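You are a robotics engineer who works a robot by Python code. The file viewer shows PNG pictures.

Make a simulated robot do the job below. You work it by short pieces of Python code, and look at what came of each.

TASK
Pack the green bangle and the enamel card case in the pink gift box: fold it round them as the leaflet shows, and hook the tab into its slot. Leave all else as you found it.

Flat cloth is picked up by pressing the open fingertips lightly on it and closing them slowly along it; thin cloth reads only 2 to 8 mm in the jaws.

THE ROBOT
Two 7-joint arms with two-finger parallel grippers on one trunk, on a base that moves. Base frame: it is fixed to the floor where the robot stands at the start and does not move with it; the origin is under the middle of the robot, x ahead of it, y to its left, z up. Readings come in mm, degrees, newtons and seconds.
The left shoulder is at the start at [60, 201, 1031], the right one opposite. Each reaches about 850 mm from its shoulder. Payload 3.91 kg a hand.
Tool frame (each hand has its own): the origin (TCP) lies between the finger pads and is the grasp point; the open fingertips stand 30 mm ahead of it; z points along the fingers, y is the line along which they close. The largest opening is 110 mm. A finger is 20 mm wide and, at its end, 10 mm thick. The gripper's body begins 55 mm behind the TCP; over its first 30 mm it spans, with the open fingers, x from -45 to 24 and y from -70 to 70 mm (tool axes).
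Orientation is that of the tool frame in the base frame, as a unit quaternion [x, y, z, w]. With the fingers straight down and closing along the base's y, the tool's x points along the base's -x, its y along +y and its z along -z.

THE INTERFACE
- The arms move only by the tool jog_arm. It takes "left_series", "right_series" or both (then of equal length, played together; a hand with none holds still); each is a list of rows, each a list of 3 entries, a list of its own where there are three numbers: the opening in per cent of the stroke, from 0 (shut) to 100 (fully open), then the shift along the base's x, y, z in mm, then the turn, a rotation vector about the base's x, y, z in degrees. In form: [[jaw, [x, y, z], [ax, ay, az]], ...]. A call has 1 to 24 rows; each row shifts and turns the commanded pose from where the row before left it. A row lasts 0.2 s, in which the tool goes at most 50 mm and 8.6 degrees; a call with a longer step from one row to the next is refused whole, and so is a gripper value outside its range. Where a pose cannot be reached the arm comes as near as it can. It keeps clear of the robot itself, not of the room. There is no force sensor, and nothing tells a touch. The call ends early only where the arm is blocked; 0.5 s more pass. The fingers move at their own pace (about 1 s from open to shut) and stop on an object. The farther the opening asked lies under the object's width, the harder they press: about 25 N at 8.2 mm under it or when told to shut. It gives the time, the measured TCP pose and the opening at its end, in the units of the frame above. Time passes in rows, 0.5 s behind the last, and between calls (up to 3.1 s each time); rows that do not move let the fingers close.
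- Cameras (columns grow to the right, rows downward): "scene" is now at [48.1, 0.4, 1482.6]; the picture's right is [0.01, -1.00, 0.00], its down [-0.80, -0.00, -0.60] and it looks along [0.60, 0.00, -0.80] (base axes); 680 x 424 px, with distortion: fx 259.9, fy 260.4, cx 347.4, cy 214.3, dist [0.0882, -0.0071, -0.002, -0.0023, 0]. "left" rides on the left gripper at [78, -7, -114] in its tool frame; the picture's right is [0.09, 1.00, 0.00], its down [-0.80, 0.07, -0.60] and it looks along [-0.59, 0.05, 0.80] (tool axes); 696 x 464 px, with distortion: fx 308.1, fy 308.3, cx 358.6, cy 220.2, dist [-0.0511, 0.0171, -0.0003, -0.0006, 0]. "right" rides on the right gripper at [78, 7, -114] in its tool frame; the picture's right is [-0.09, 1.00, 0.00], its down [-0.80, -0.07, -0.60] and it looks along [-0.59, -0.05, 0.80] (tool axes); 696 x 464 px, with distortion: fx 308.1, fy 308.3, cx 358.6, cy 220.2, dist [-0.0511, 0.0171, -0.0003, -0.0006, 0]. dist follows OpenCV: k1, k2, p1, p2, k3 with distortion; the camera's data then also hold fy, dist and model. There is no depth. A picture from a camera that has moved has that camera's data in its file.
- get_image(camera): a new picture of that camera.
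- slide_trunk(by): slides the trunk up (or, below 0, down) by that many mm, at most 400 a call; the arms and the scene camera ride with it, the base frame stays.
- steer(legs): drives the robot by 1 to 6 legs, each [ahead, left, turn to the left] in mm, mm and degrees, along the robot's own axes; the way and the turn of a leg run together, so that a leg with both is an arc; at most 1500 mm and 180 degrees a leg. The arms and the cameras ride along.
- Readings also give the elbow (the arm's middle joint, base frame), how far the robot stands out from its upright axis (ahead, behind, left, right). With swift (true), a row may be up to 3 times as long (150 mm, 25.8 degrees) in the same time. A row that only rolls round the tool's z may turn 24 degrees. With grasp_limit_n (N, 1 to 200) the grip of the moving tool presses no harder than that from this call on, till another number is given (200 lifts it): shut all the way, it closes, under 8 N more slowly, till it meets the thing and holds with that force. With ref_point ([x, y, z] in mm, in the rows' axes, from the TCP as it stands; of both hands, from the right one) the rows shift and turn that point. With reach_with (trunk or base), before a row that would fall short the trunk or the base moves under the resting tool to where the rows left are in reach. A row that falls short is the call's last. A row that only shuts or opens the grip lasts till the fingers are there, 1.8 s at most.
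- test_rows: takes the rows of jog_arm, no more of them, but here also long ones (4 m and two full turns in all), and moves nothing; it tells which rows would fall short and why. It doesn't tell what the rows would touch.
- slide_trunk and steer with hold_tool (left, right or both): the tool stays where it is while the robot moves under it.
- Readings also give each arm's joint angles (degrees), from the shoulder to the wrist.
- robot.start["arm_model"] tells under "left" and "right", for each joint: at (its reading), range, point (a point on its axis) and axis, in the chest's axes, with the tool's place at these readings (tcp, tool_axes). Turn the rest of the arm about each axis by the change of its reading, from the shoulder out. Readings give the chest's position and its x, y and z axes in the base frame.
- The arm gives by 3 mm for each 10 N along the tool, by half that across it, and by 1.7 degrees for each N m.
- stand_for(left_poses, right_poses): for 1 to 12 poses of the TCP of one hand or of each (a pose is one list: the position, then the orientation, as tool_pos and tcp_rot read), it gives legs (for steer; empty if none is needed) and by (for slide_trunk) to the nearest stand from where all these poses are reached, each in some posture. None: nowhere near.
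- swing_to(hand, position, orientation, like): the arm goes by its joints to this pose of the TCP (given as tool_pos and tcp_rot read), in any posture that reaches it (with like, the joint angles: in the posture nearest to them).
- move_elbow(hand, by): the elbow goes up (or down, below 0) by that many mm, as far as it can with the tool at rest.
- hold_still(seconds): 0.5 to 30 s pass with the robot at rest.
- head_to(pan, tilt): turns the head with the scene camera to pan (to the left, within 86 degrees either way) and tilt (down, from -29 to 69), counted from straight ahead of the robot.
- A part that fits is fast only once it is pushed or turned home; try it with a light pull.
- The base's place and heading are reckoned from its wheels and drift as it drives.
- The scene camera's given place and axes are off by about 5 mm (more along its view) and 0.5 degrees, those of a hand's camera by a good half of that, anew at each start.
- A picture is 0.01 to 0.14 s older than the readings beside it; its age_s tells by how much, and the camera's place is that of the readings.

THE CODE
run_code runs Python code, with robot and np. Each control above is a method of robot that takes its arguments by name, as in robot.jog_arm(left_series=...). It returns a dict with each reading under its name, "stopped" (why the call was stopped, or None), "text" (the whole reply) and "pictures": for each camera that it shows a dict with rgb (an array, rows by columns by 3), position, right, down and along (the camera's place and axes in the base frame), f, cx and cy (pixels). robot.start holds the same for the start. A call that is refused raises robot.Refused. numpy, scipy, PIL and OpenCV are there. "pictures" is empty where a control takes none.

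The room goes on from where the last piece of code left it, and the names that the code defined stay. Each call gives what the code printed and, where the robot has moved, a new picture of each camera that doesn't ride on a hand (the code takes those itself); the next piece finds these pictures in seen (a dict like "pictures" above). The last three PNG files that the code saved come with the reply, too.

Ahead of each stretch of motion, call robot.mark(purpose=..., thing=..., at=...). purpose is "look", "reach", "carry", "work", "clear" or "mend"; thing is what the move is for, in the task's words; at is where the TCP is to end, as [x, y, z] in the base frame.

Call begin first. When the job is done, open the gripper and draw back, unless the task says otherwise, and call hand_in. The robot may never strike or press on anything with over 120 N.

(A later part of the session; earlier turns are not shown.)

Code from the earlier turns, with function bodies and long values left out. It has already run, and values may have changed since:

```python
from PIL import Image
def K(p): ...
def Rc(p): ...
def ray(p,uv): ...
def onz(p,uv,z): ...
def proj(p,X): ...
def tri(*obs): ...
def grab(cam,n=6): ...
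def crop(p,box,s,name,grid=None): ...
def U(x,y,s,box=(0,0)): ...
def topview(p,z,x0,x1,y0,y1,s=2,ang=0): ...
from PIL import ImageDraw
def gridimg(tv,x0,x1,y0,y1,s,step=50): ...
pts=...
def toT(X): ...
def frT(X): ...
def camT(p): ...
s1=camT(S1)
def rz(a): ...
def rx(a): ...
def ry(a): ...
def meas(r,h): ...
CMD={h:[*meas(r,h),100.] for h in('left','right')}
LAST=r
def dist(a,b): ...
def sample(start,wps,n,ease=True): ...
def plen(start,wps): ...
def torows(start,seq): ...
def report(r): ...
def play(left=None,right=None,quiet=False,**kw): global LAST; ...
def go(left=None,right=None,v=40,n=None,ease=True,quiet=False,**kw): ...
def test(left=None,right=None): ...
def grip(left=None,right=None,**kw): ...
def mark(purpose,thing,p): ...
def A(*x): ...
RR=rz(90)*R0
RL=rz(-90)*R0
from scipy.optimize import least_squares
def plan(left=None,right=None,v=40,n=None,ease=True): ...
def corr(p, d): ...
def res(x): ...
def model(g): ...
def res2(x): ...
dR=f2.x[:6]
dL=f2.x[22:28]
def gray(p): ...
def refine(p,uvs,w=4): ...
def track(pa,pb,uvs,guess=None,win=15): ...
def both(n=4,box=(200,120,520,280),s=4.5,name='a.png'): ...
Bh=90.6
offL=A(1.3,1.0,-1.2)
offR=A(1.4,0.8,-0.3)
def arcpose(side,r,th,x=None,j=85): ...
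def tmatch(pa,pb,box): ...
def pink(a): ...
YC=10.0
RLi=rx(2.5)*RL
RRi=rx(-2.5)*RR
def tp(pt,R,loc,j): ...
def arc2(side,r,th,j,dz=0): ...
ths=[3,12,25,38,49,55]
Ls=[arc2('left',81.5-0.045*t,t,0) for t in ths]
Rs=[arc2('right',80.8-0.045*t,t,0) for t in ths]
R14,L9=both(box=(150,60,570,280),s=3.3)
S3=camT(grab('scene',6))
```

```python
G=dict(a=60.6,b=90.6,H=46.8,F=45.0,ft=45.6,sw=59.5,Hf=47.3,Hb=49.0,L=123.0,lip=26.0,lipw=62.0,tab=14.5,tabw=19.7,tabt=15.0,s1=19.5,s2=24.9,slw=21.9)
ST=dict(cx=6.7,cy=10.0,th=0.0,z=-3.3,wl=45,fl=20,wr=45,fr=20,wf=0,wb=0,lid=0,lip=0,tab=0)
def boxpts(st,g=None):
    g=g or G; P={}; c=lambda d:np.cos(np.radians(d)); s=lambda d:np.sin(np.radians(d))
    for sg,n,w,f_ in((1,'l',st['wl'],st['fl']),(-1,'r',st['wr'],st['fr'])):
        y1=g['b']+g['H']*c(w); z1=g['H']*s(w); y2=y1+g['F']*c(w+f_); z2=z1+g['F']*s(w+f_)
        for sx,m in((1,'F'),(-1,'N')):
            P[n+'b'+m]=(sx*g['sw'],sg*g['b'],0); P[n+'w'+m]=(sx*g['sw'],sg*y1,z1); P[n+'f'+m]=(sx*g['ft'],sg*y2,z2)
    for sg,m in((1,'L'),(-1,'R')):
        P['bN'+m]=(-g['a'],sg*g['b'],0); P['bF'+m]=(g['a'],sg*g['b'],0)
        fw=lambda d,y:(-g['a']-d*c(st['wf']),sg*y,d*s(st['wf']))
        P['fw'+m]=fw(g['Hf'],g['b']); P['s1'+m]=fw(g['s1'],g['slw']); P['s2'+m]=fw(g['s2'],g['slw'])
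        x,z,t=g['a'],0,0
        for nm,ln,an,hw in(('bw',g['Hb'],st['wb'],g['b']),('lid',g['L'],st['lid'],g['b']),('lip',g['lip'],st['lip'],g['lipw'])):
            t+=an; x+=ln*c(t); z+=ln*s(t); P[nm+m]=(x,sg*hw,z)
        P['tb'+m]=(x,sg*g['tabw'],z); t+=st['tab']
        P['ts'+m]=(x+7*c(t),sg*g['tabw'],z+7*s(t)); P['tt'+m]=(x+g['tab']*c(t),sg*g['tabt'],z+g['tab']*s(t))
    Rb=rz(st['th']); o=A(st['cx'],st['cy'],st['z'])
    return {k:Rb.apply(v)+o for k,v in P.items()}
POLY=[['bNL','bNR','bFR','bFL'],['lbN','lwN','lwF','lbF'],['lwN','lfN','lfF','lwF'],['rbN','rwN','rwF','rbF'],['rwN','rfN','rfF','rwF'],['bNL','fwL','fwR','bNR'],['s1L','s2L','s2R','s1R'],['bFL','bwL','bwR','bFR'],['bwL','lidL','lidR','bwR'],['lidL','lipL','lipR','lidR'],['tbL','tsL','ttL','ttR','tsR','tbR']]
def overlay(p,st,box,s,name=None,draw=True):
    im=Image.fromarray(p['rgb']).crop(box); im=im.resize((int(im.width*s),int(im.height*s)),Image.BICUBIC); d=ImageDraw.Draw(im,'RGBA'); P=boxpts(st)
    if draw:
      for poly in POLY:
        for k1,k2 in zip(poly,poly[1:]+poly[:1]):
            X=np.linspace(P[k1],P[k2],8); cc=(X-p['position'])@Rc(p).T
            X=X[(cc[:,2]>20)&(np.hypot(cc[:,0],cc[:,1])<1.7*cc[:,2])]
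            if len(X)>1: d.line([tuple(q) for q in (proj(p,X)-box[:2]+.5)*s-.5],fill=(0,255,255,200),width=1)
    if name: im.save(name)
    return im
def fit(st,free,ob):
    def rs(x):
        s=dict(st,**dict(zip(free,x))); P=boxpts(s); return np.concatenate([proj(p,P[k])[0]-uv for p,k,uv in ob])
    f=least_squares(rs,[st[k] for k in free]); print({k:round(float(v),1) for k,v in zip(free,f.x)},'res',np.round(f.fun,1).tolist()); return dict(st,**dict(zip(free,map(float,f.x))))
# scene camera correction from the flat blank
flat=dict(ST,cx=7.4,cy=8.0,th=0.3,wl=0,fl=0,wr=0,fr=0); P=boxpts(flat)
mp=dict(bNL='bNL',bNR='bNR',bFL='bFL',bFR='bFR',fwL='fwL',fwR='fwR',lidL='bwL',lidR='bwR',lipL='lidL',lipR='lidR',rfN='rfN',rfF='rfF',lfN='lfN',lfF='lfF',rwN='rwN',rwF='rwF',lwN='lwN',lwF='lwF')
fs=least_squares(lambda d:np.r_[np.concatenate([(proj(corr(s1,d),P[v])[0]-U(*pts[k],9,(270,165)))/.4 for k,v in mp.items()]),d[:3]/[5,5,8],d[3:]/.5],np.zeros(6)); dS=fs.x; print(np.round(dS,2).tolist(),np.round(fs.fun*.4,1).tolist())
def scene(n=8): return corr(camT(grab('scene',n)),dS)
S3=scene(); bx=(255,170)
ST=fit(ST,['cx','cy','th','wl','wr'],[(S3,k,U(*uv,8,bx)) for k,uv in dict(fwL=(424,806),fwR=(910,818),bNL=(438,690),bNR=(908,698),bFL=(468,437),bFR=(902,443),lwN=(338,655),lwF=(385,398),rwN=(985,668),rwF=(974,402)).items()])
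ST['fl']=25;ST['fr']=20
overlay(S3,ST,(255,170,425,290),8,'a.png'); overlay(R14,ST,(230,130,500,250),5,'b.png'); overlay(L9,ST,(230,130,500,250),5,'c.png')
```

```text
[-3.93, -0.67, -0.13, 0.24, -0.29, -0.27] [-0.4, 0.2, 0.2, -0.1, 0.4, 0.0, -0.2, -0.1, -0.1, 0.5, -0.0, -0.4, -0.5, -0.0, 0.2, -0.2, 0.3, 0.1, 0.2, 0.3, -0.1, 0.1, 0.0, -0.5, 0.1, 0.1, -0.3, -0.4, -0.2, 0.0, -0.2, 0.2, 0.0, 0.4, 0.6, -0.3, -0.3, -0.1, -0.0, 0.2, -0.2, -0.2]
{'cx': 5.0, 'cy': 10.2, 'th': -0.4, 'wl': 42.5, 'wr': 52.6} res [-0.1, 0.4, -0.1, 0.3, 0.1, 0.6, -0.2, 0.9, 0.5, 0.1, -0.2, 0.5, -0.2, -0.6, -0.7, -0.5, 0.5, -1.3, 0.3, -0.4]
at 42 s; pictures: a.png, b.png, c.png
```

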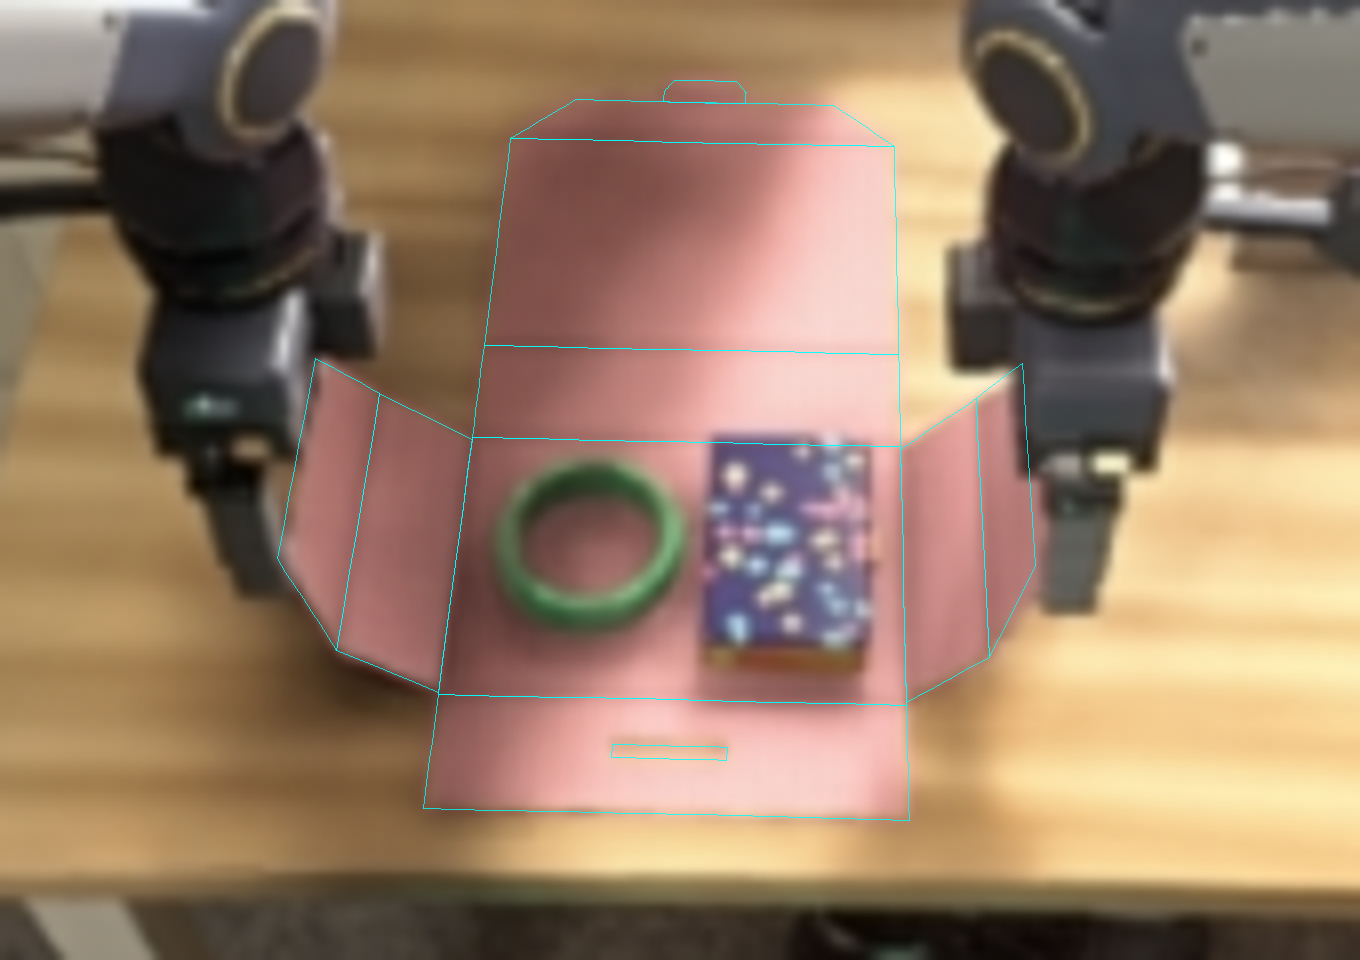

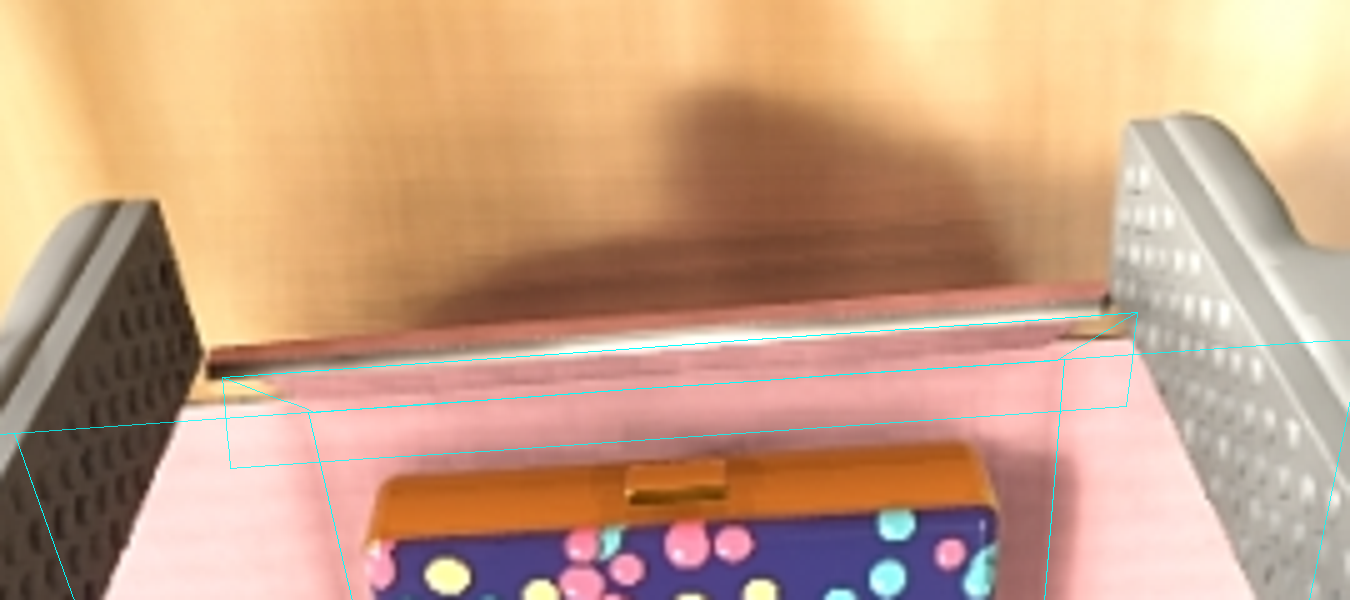

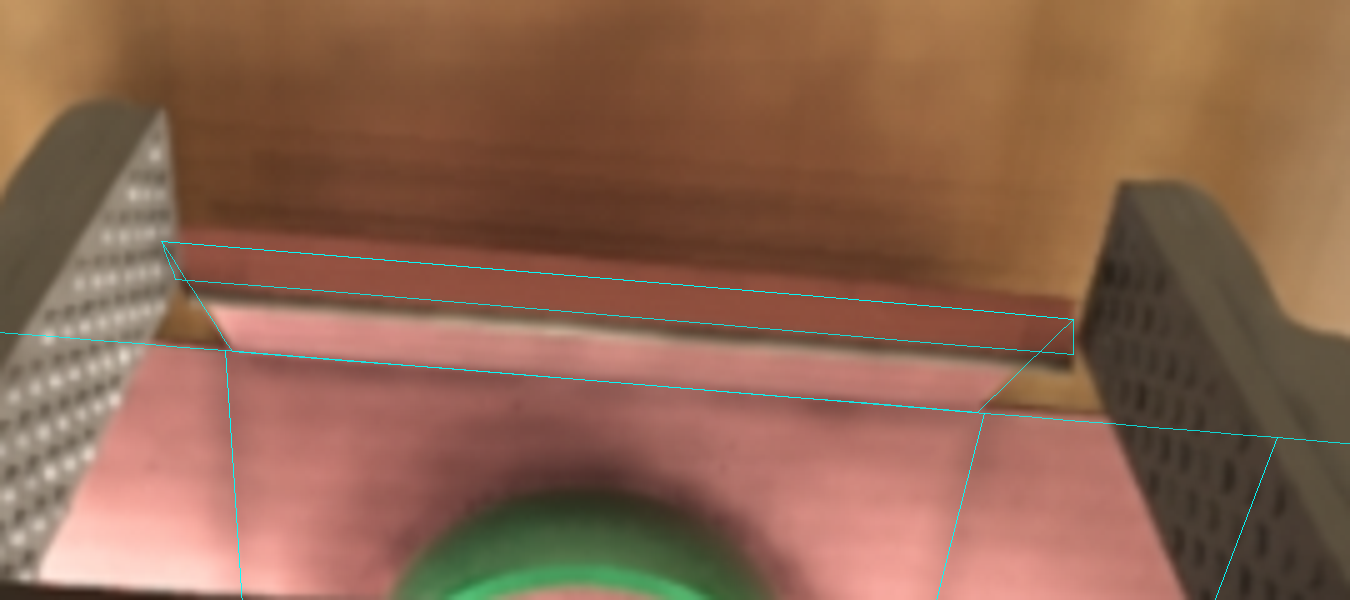

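```python
YC=9.4
def chain(side,w,f_,l,lean=2.5,j=0):
    s=1 if side=='left' else -1
    y=G['b']+G['H']*np.cos(np.radians(w))+l*np.cos(np.radians(w+f_)); z=G['H']*np.sin(np.radians(w))+l*np.sin(np.radians(w+f_))
    pt=A(6.7,YC+s*y,(-3.6 if s>0 else -4.6)+z)+(A(1.1,-0.3,-1.0) if s>0 else A(1.7,0.3,-0.9))
    return tp(pt,rx(s*lean)*(RL if s>0 else RR),(-10,0,30),j)
print(chain('left',41,31,36.5)[0],CMD['left'][0],chain('right',50,11,34.5)[0],CMD['right'][0])
la=[(47,31),(58,30),(70,29),(82,28),(93,28),(102,30),(106,36),(105,47),(102,60),(99,72),(97,81),(96,85)]
ra=[(55,14),(63,18),(73,22),(83,25),(93,27),(102,30),(106,36),(105,47),(102,60),(99,72),(97,81),(96,85)]
le=np.interp(range(12),[0,5,11],[2.5,0,0])
Ls=[chain('left',w,f_,36.5,e) for (w,f_),e in zip(la,le)]; Rs=[chain('right',w,f_,35,e) for (w,f_),e in zip(ra,le)]
print(np.array([x[0] for x in Ls])); 
t=test(left=Ls,right=Rs)
```

```text
[  7.8 155.   91.2] [  8.  155.6  90.5] [   8.4 -136.4   90.9] [   8.1 -133.4   90.2]
[[  7.8 147.9  95.7]
 [  7.8 134.7 101.9]
 [  7.8 119.2 105.7]
 [  7.8 103.2 106.2]
 [  7.8  88.2 103.5]
 [  7.8  75.5  98.3]
 [  7.8  68.   92.9]
 [  7.8  65.4  87.7]
 [  7.8  65.3  82.5]
 [  7.8  66.3  77.3]
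 [  7.8  67.5  73.1]
 [  7.8  68.3  71.3]]
every row is in reach
at 42 s; pictures: scene
```

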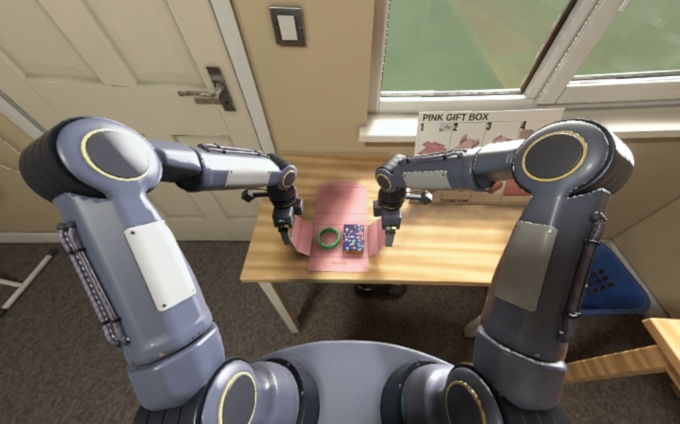

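```python
bx=(230,130)
overlay(R14,ST,(260,180,480,220),7,'a.png',draw=False); overlay(L9,ST,(250,165,470,220),7,'b.png',draw=False)
sR=fit(dict(ST,z=-3.3),['cx','cy','th','wr','fr'],[(R14,k,U(*uv,5,bx)) for k,uv in dict(rfF=(208,379),rfN=(1110,310),rwF=(208,350),rbF=(303,399),rbN=(1060,338)).items()])
sL=fit(dict(ST,z=-3.3),['cx','cy','th','wl','fl'],[(L9,k,U(*uv,5,bx)) for k,uv in dict(lfN=(183,296),lfF=(1072,369),lwF=(1074,301),lbN=(232,348),lbF=(980,410)).items()])
for h,st,n in(('left',sL,'l'),('right',sR,'r')):
    p,R=meas(LAST,h); P=boxpts(st); c=p+R.apply([-10,0,30]); w=(P[n+'wN']+P[n+'wF'])/2; t=(P[n+'fN']+P[n+'fF'])/2; u=(t-w)/45
    print(h,c,'along',(c-w)@u,'off',np.cross(u,c-w))
```

```text
{'cx': 4.9, 'cy': 7.0, 'th': 0.2, 'wr': 50.6, 'fr': 15.4} res [-0.7, 0.5, 0.9, -0.4, 0.2, -0.2, 0.7, -0.0, -1.3, 0.3]
{'cx': 5.2, 'cy': 10.6, 'th': -0.5, 'wl': 39.7, 'fl': 33.0} res [-0.4, -0.3, -0.1, 0.2, 0.5, -0.1, 0.4, 0.1, -0.1, 0.1]
left [  6.9 147.6  61.4] along 36.286027374167894 off [ 0.5  0.6 -0.2]
right [   6.1 -125.2   61.7] along 31.15821630789756 off [-0.8  0.7  0.3]
at 42 s; pictures: a.png, b.png
```

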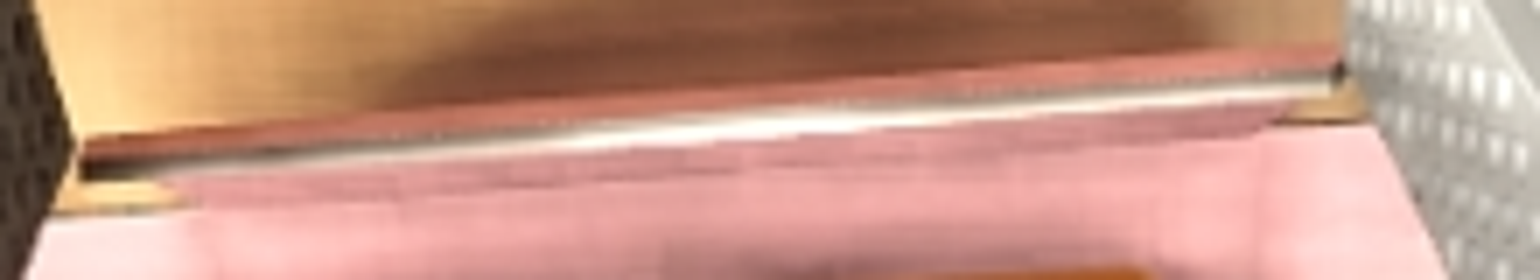

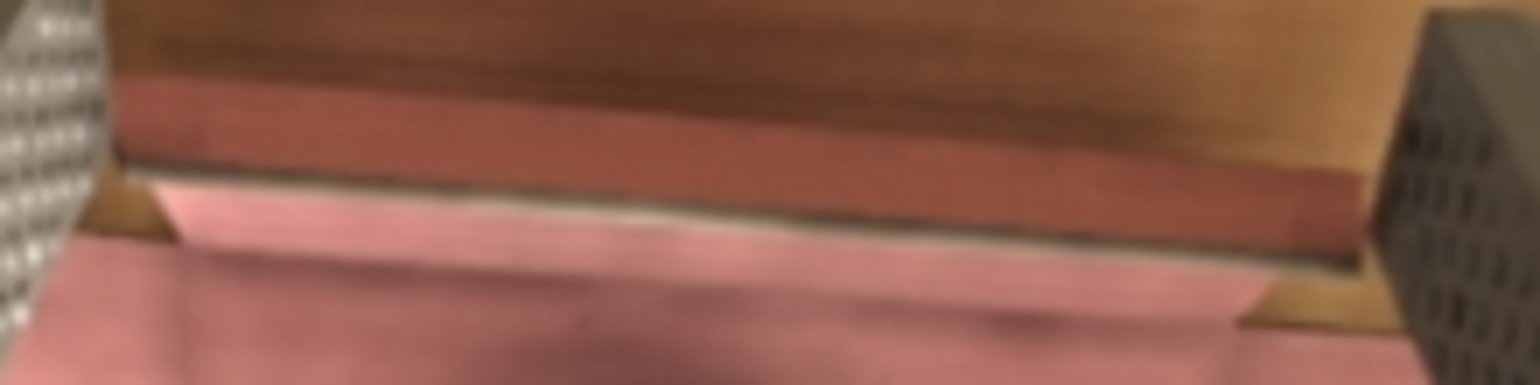

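```python
def chain(side,w,f_,l,lean=2.5,j=0,yc=None):
    s=1 if side=='left' else -1
    y=G['b']+G['H']*np.cos(np.radians(w))+l*np.cos(np.radians(w+f_)); z=G['H']*np.sin(np.radians(w))+l*np.sin(np.radians(w+f_))
    pt=A(6.7,(yc if yc is not None else (10.3 if s>0 else 8.3))+s*y,-3.6+z)+(A(1.1,-0.3,-1.0) if s>0 else A(1.7,0.3,-1.2))
    return tp(pt,rx(s*lean)*(RL if s>0 else RR),(-10,0,30),j)
print(chain('left',39.7,33,36.3)[0],CMD['left'][0],chain('right',50.6,15.4,32.3)[0],CMD['right'][0])
la=[(46,32),(57,31),(69,29),(81,27),(92,26),(102,28),(106,35),(105,47),(102,60),(99,72),(97,81),(96,85)]
ra=[(55,18),(63,21),(73,23),(83,25),(93,26),(102,28),(106,35),(105,47),(102,60),(99,72),(97,81),(96,85)]
Ls=[chain('left',w,f_,36.3,e) for (w,f_),e in zip(la,le)]; Rs=[chain('right',w,f_,32.5,e) for (w,f_),e in zip(ra,le)]
mark('work','pink gift box, side walls and flaps',Rs[-1][0])
play(left=Ls,right=Rs)
R15,L10=both(box=(150,60,570,280),s=3.3)
S4=scene(); crop(S4,(255,170,425,290),8,'b.png')
```

```text
[  7.8 156.1  90.4] [  8.  155.6  90.5] [   8.4 -133.5   91.3] [   8.1 -133.4   90.2]
t 44.9 stopped: None
left p [ 6.3 68.7 70.9] err [-1.5 -0.8 -0.4] rot err [-0.03, 0.16, 0.02] grip 62.7 q [-3.9, 49.7, 13.5, 93.9, -40.2, 49.9, -47.3] elb [-172.8  233.   481.9]
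right p [  7.9 -55.6  71.2] err [-0.5 -1.   0. ] rot err [-0.22, -0.13, -0.14] grip 58.7 q [-9.3, 55.4, 17.4, 88.8, -43.0, 53.4, -37.9] elb [-147.6 -250.9  465.1]
at 47 s; pictures: scene, a.png, b.png
```

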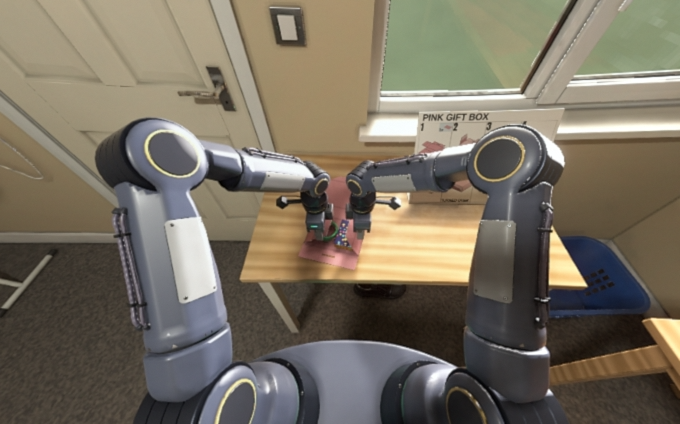

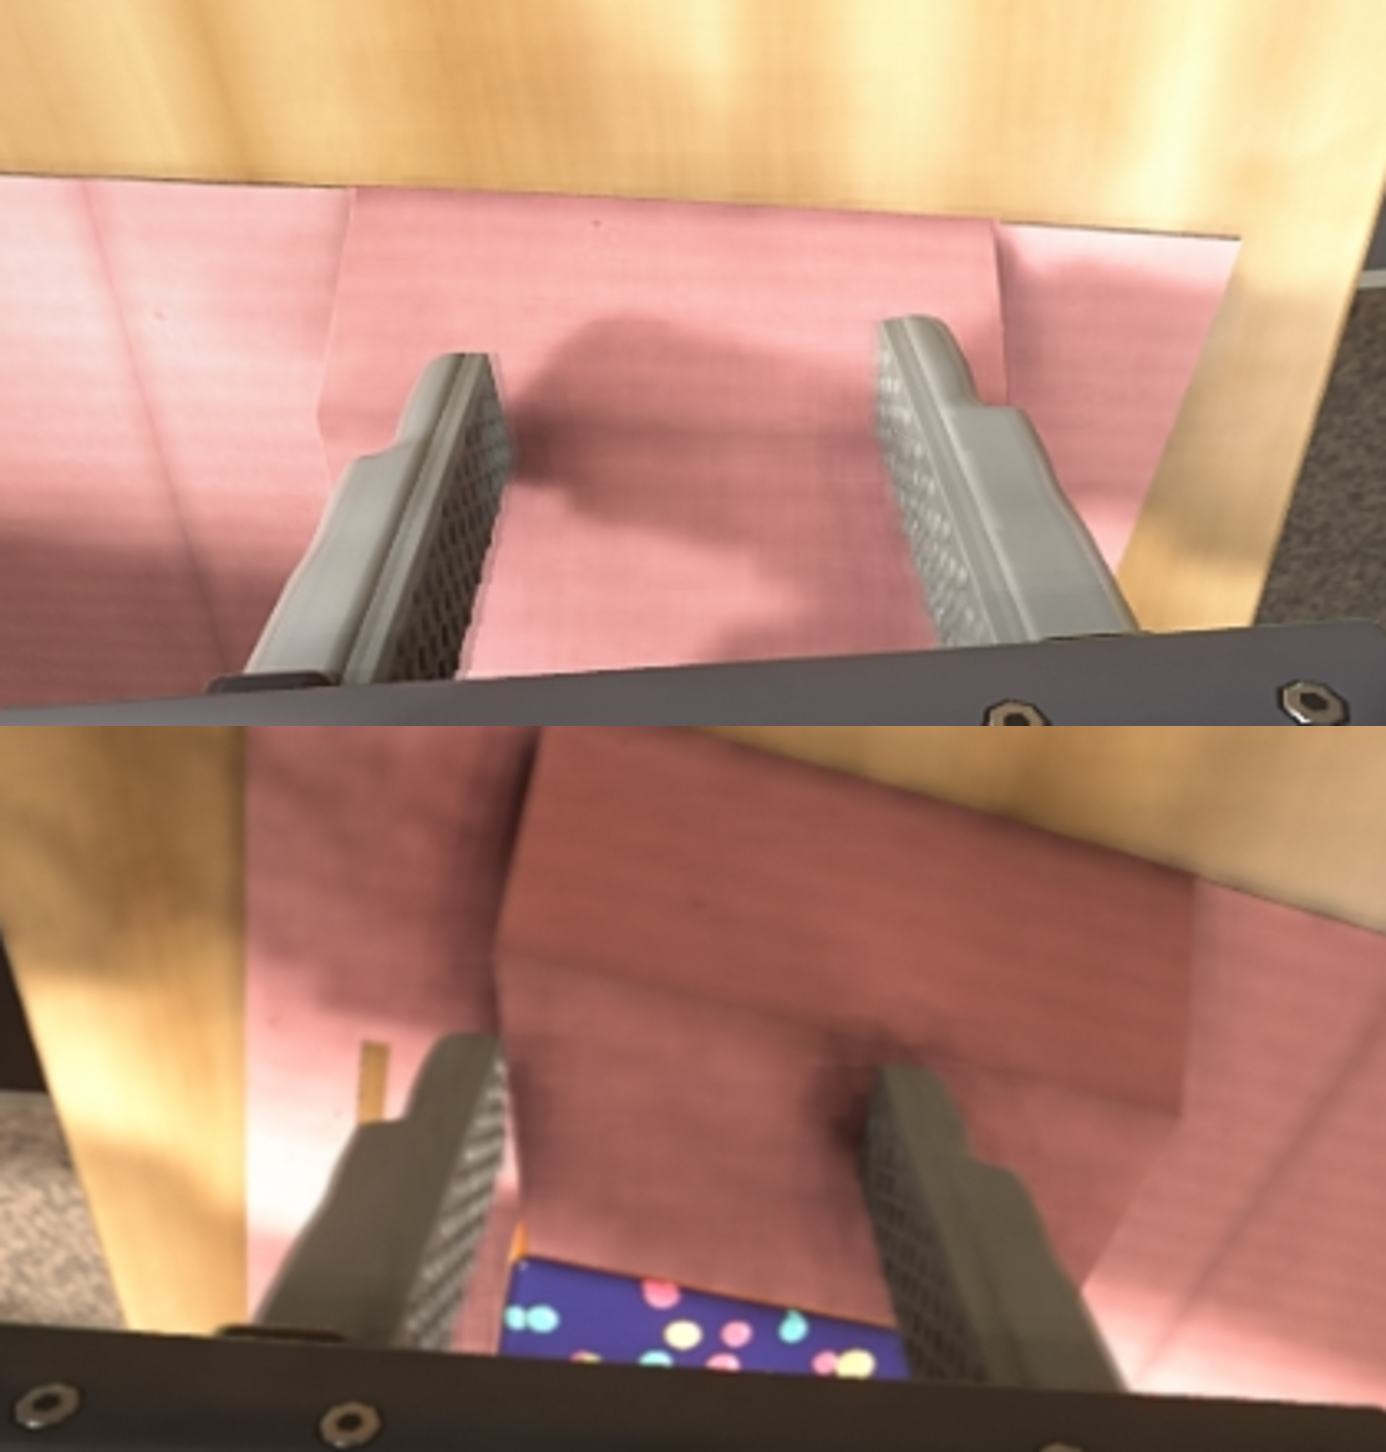

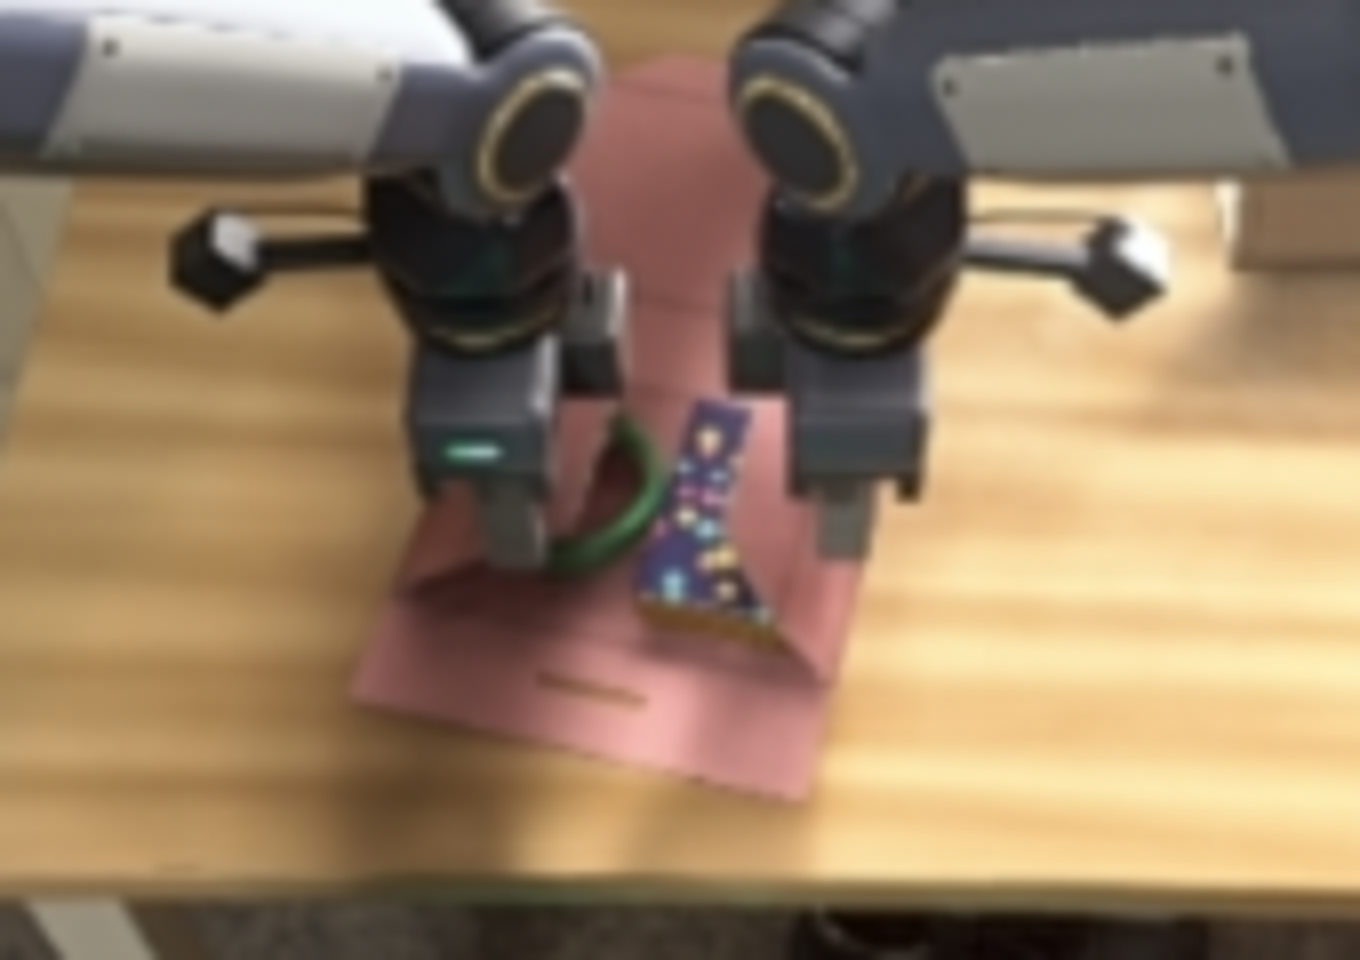

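```python
R15=corr(camT(grab('right',4)),dR); L10=corr(camT(grab('left',4)),dL); S4=scene()
crop(R15,(0,0,696,300),2.2,'a.png'); crop(L10,(0,0,696,300),2.2,'b.png'); crop(S4,(285,170,385,280),11,'c.png')
```

```text
at 49 s; pictures: a.png, b.png, c.png
```

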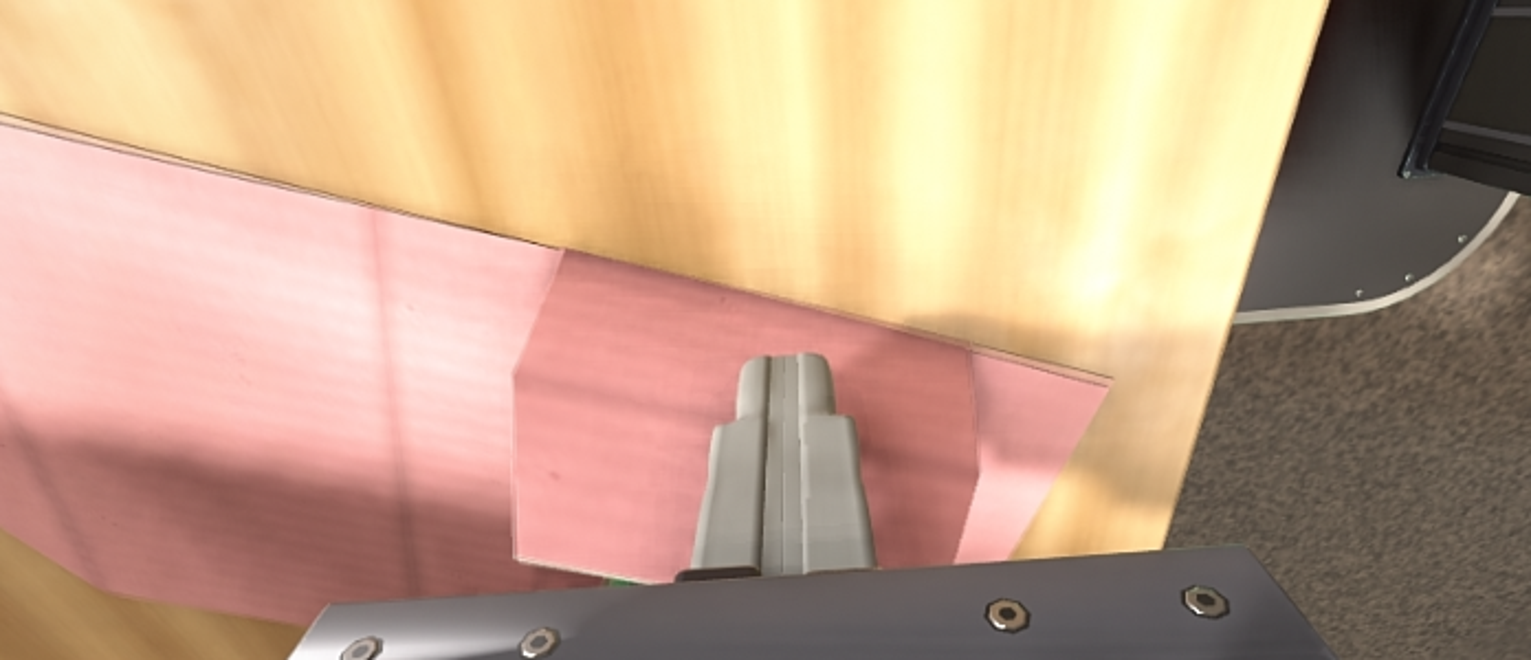

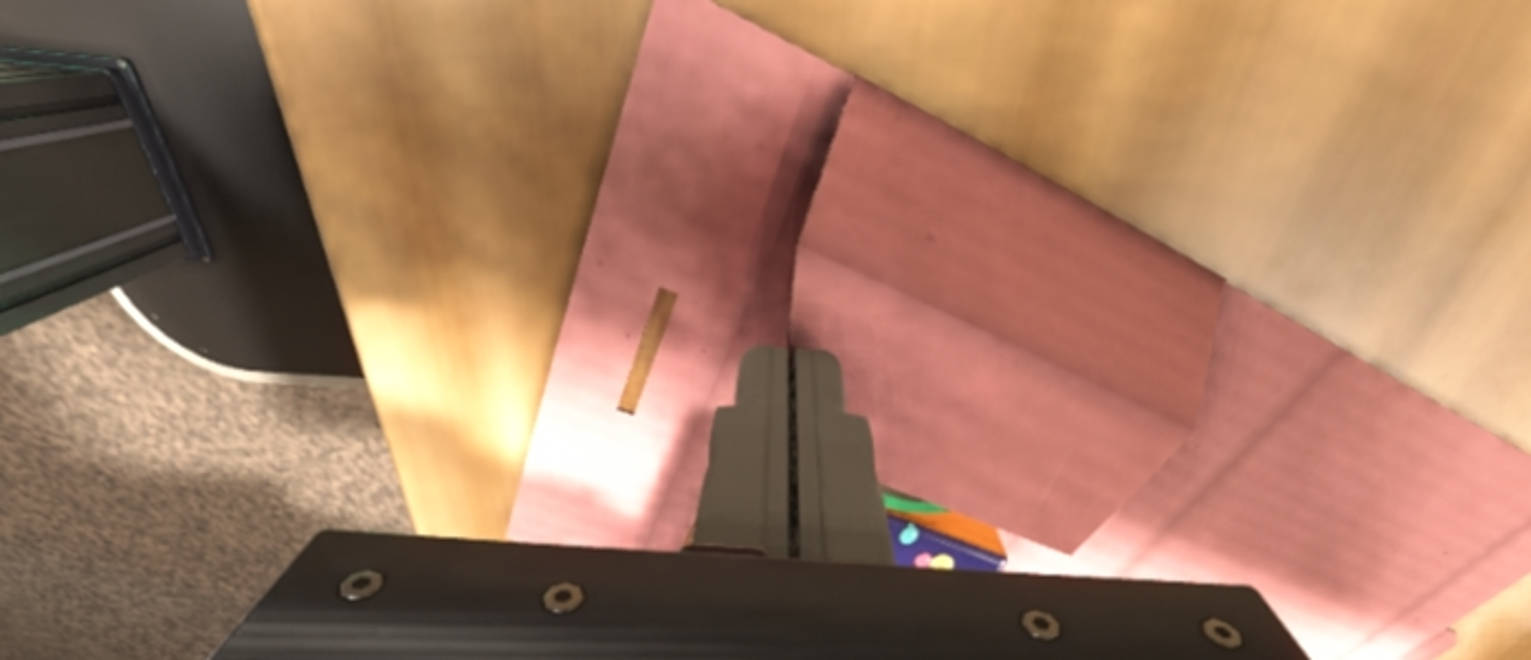

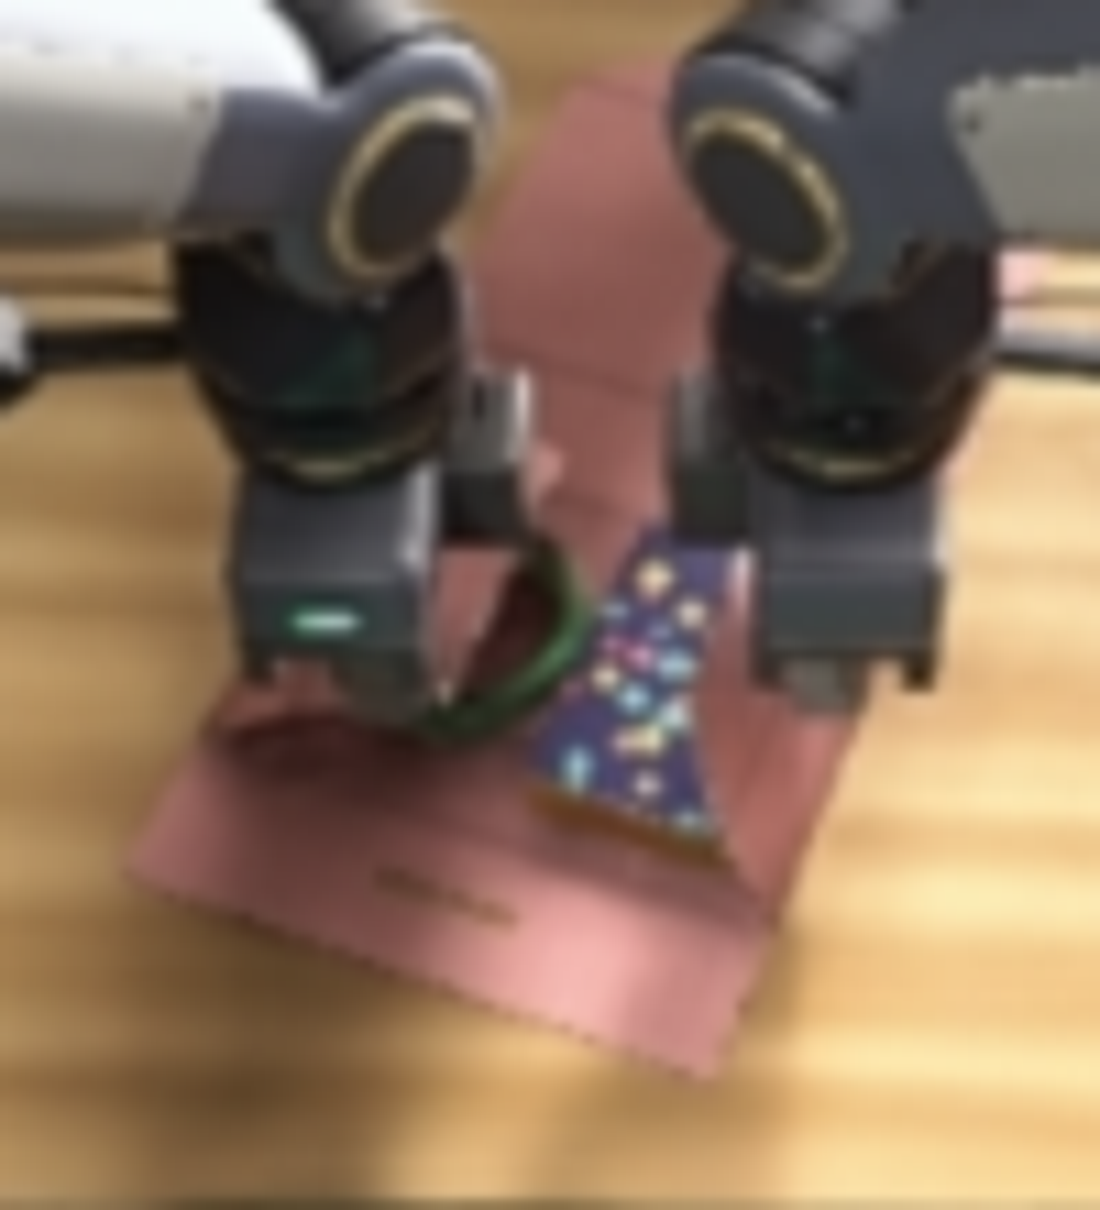

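```python
R15=corr(camT(grab('right',4)),dR); L10=corr(camT(grab('left',4)),dL)
oR=[(R15,k,U(*uv,2.2)) for k,uv in dict(fwR=(1110,384),rbN=(970,345),rbF=(563,249),bwR=(375,208),rwF=(514,374),rwN=(980,470),rfF=(515,558)).items()]
oL=[(L10,k,U(*uv,2.2)) for k,uv in dict(lbN=(853,76),lbF=(1227,279),lwN=(800,243),lwF=(1193,431),lfF=(1072,553),s2L=(660,288),s1L=(678,294),s2R=(617,409),s1R=(634,413),bwL=(1347,352)).items()]
ST=fit(dict(ST,cx=30,cy=10,th=-20,wl=125,wr=125,fl=40,fr=20),['cx','cy','th','wl','fl','wr','fr'],oR+oL)
overlay(R15,ST,(0,0,696,300),2.2,'a.png'); overlay(L10,ST,(0,0,696,300),2.2,'b.png'); overlay(scene(),ST,(285,170,385,280),11,'c.png')
```

```text
{'cx': 42.2, 'cy': 25.6, 'th': -19.7, 'wl': 134.6, 'fl': 30.8, 'wr': 108.3, 'fr': 6.2} res [-1.2, 1.6, -1.8, 2.7, 0.7, 1.0, 0.3, -0.9, -1.7, -1.3, 0.4, 2.2, -1.0, 0.3, -0.5, 0.4, -1.0, 1.0, -2.3, 0.2, 2.3, 0.9, -1.3, 1.3, -0.5, -0.5, -0.5, 0.2, -0.3, 0.4, -0.6, 1.3, -0.3, -0.9]
at 49 s; pictures: a.png, b.png, c.png
```

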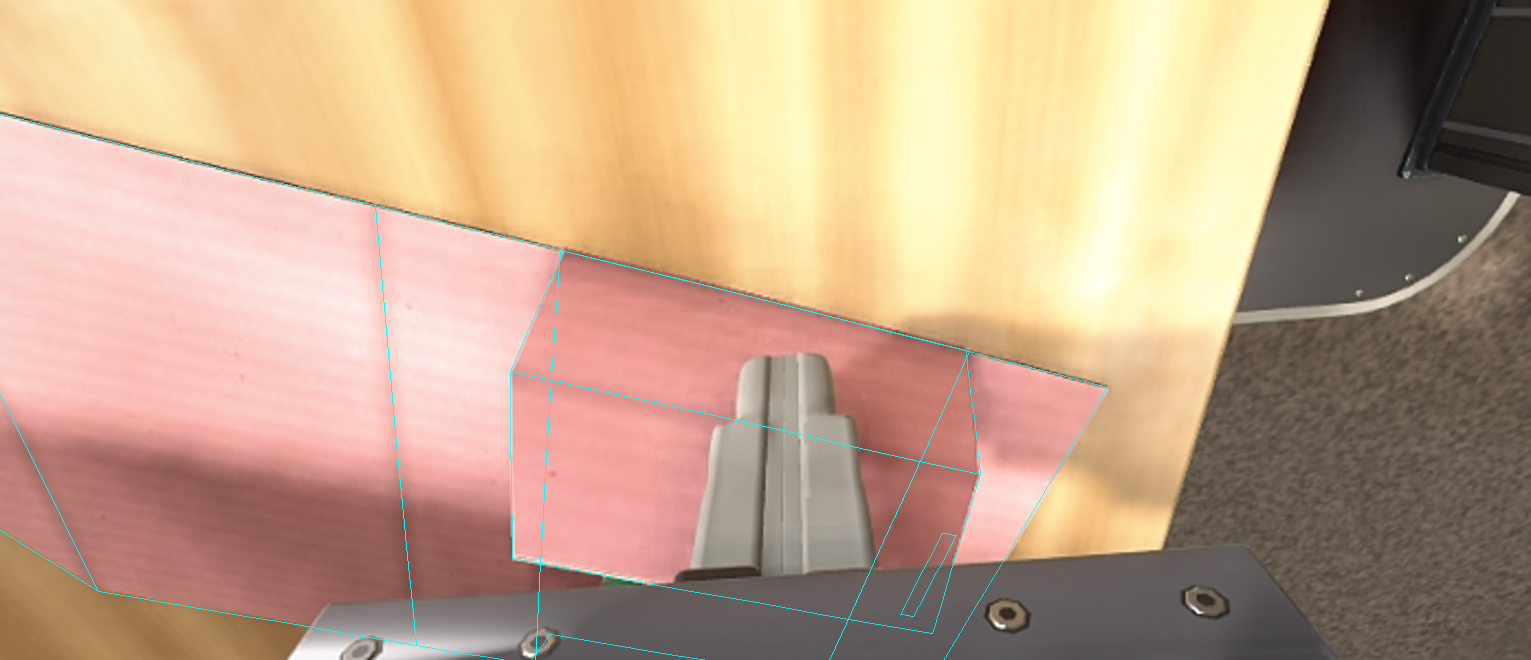

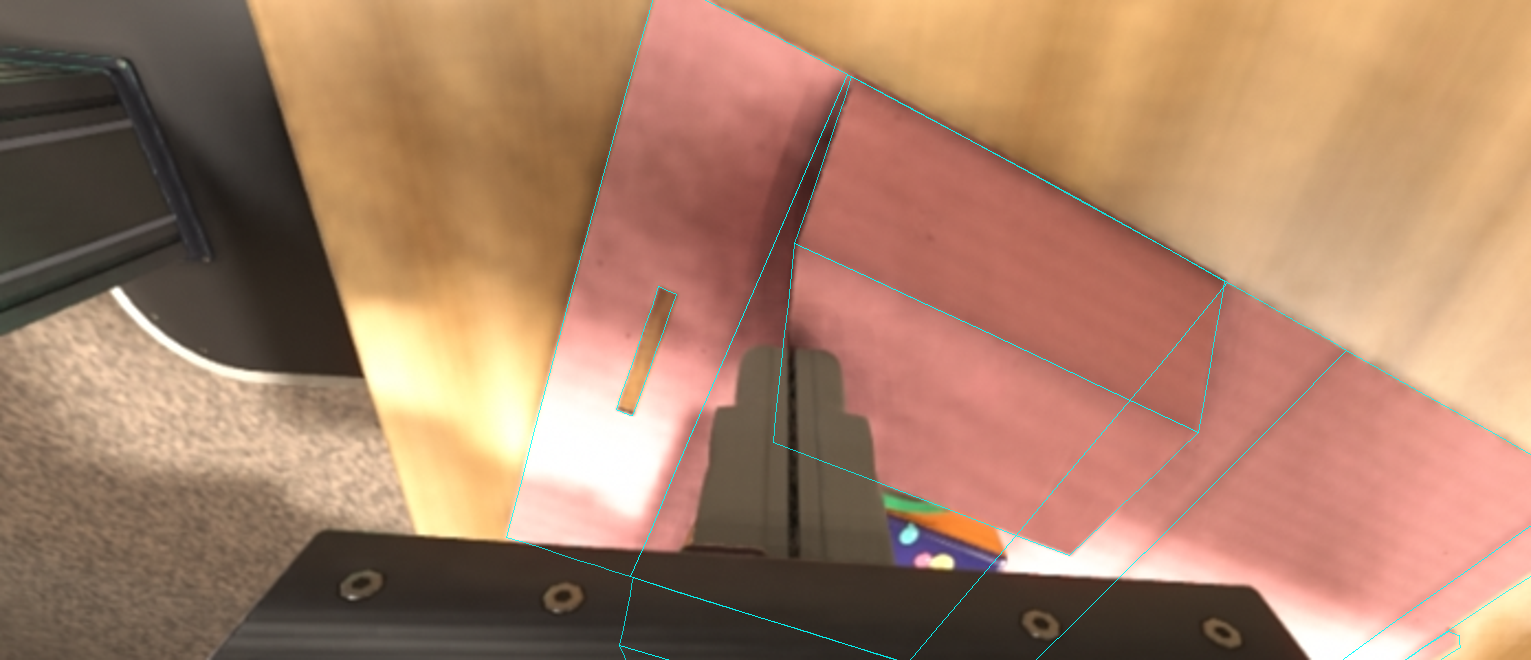

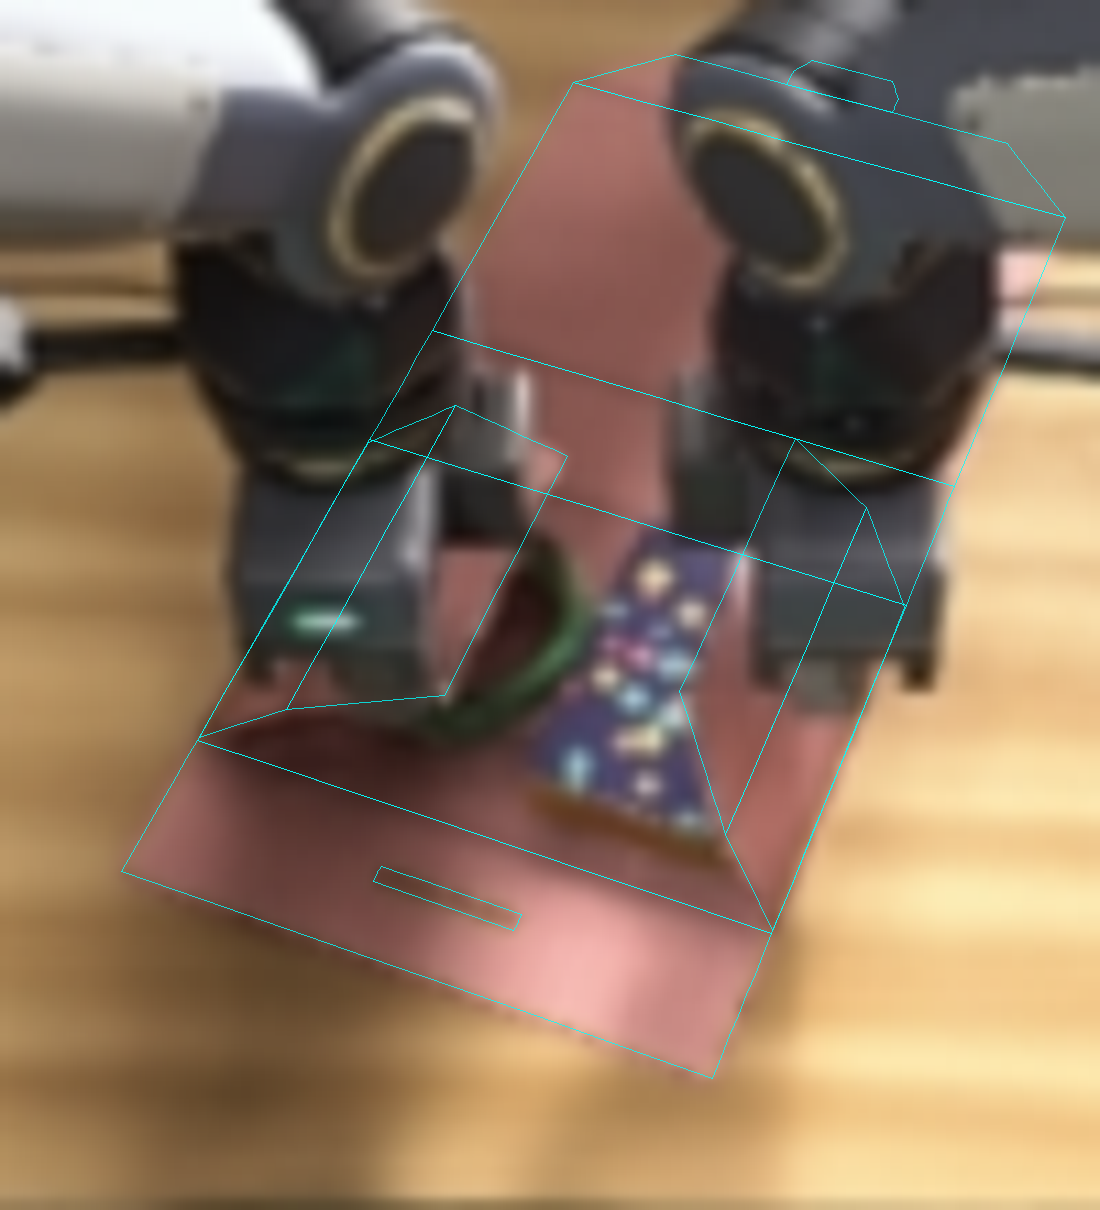

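```python
def B(x,y,z,st=None):
    st=st or ST; return rz(st['th']).apply([x,y,z])+A(st['cx'],st['cy'],st['z'])
def invB(p,st=None):
    st=st or ST; return rz(-st['th']).apply(np.array(p)-A(st['cx'],st['cy'],st['z']))
print(invB(CMD['left'][0]+[0,0,-30]),invB(CMD['right'][0]+[0,0,-30]))
lw=[[B(-48,50,58+30),rz(-4)*RL,0],[B(-46,82,70+30),rz(-10)*RL,0],[B(-35,115,70+30),rz(-17)*RL,0],[B(-10,135,70+30),rz(-19.7)*RL,0]]
rw=[[B(-4,-105,48+30),rz(-8)*RR,0],[B(0,-135,62+30),rz(-19.7)*RR,0]]
mark('mend','pink gift box, side walls',rw[-1][0])
go(left=lw,right=rw,n=9)
R16=corr(camT(grab('right',4)),dR); L11=corr(camT(grab('left',4)),dL); S5=scene()
crop(R16,(0,0,696,300),2.2,'a.png'); crop(L11,(0,0,696,300),2.2,'b.png'); crop(S5,(275,165,405,280),10,'c.png')
```

```text
[-47.2  29.6  44.6] [ -4.7 -87.   44.5]
t 51.4 stopped: None
left p [ 77.3 156.1  97.5] err [-1.1 -0.   0.8] rot err [-0.08, -0.08, 0.21] grip 0.2 q [7.8, 50.9, 18.8, 78.4, -40.3, 60.8, -82.7] elb [-167.5  280.8  456.9]
right p [  -6.1 -101.8   87.4] err [-2.7 -0.3 -1.3] rot err [0.16, 0.01, -0.04] grip 0.0 q [-7.5, 47.8, 13.3, 95.7, -38.8, 50.5, -24.1] elb [-174.8 -276.6  492.2]
at 51 s; pictures: scene, a.png, b.png, c.png
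```

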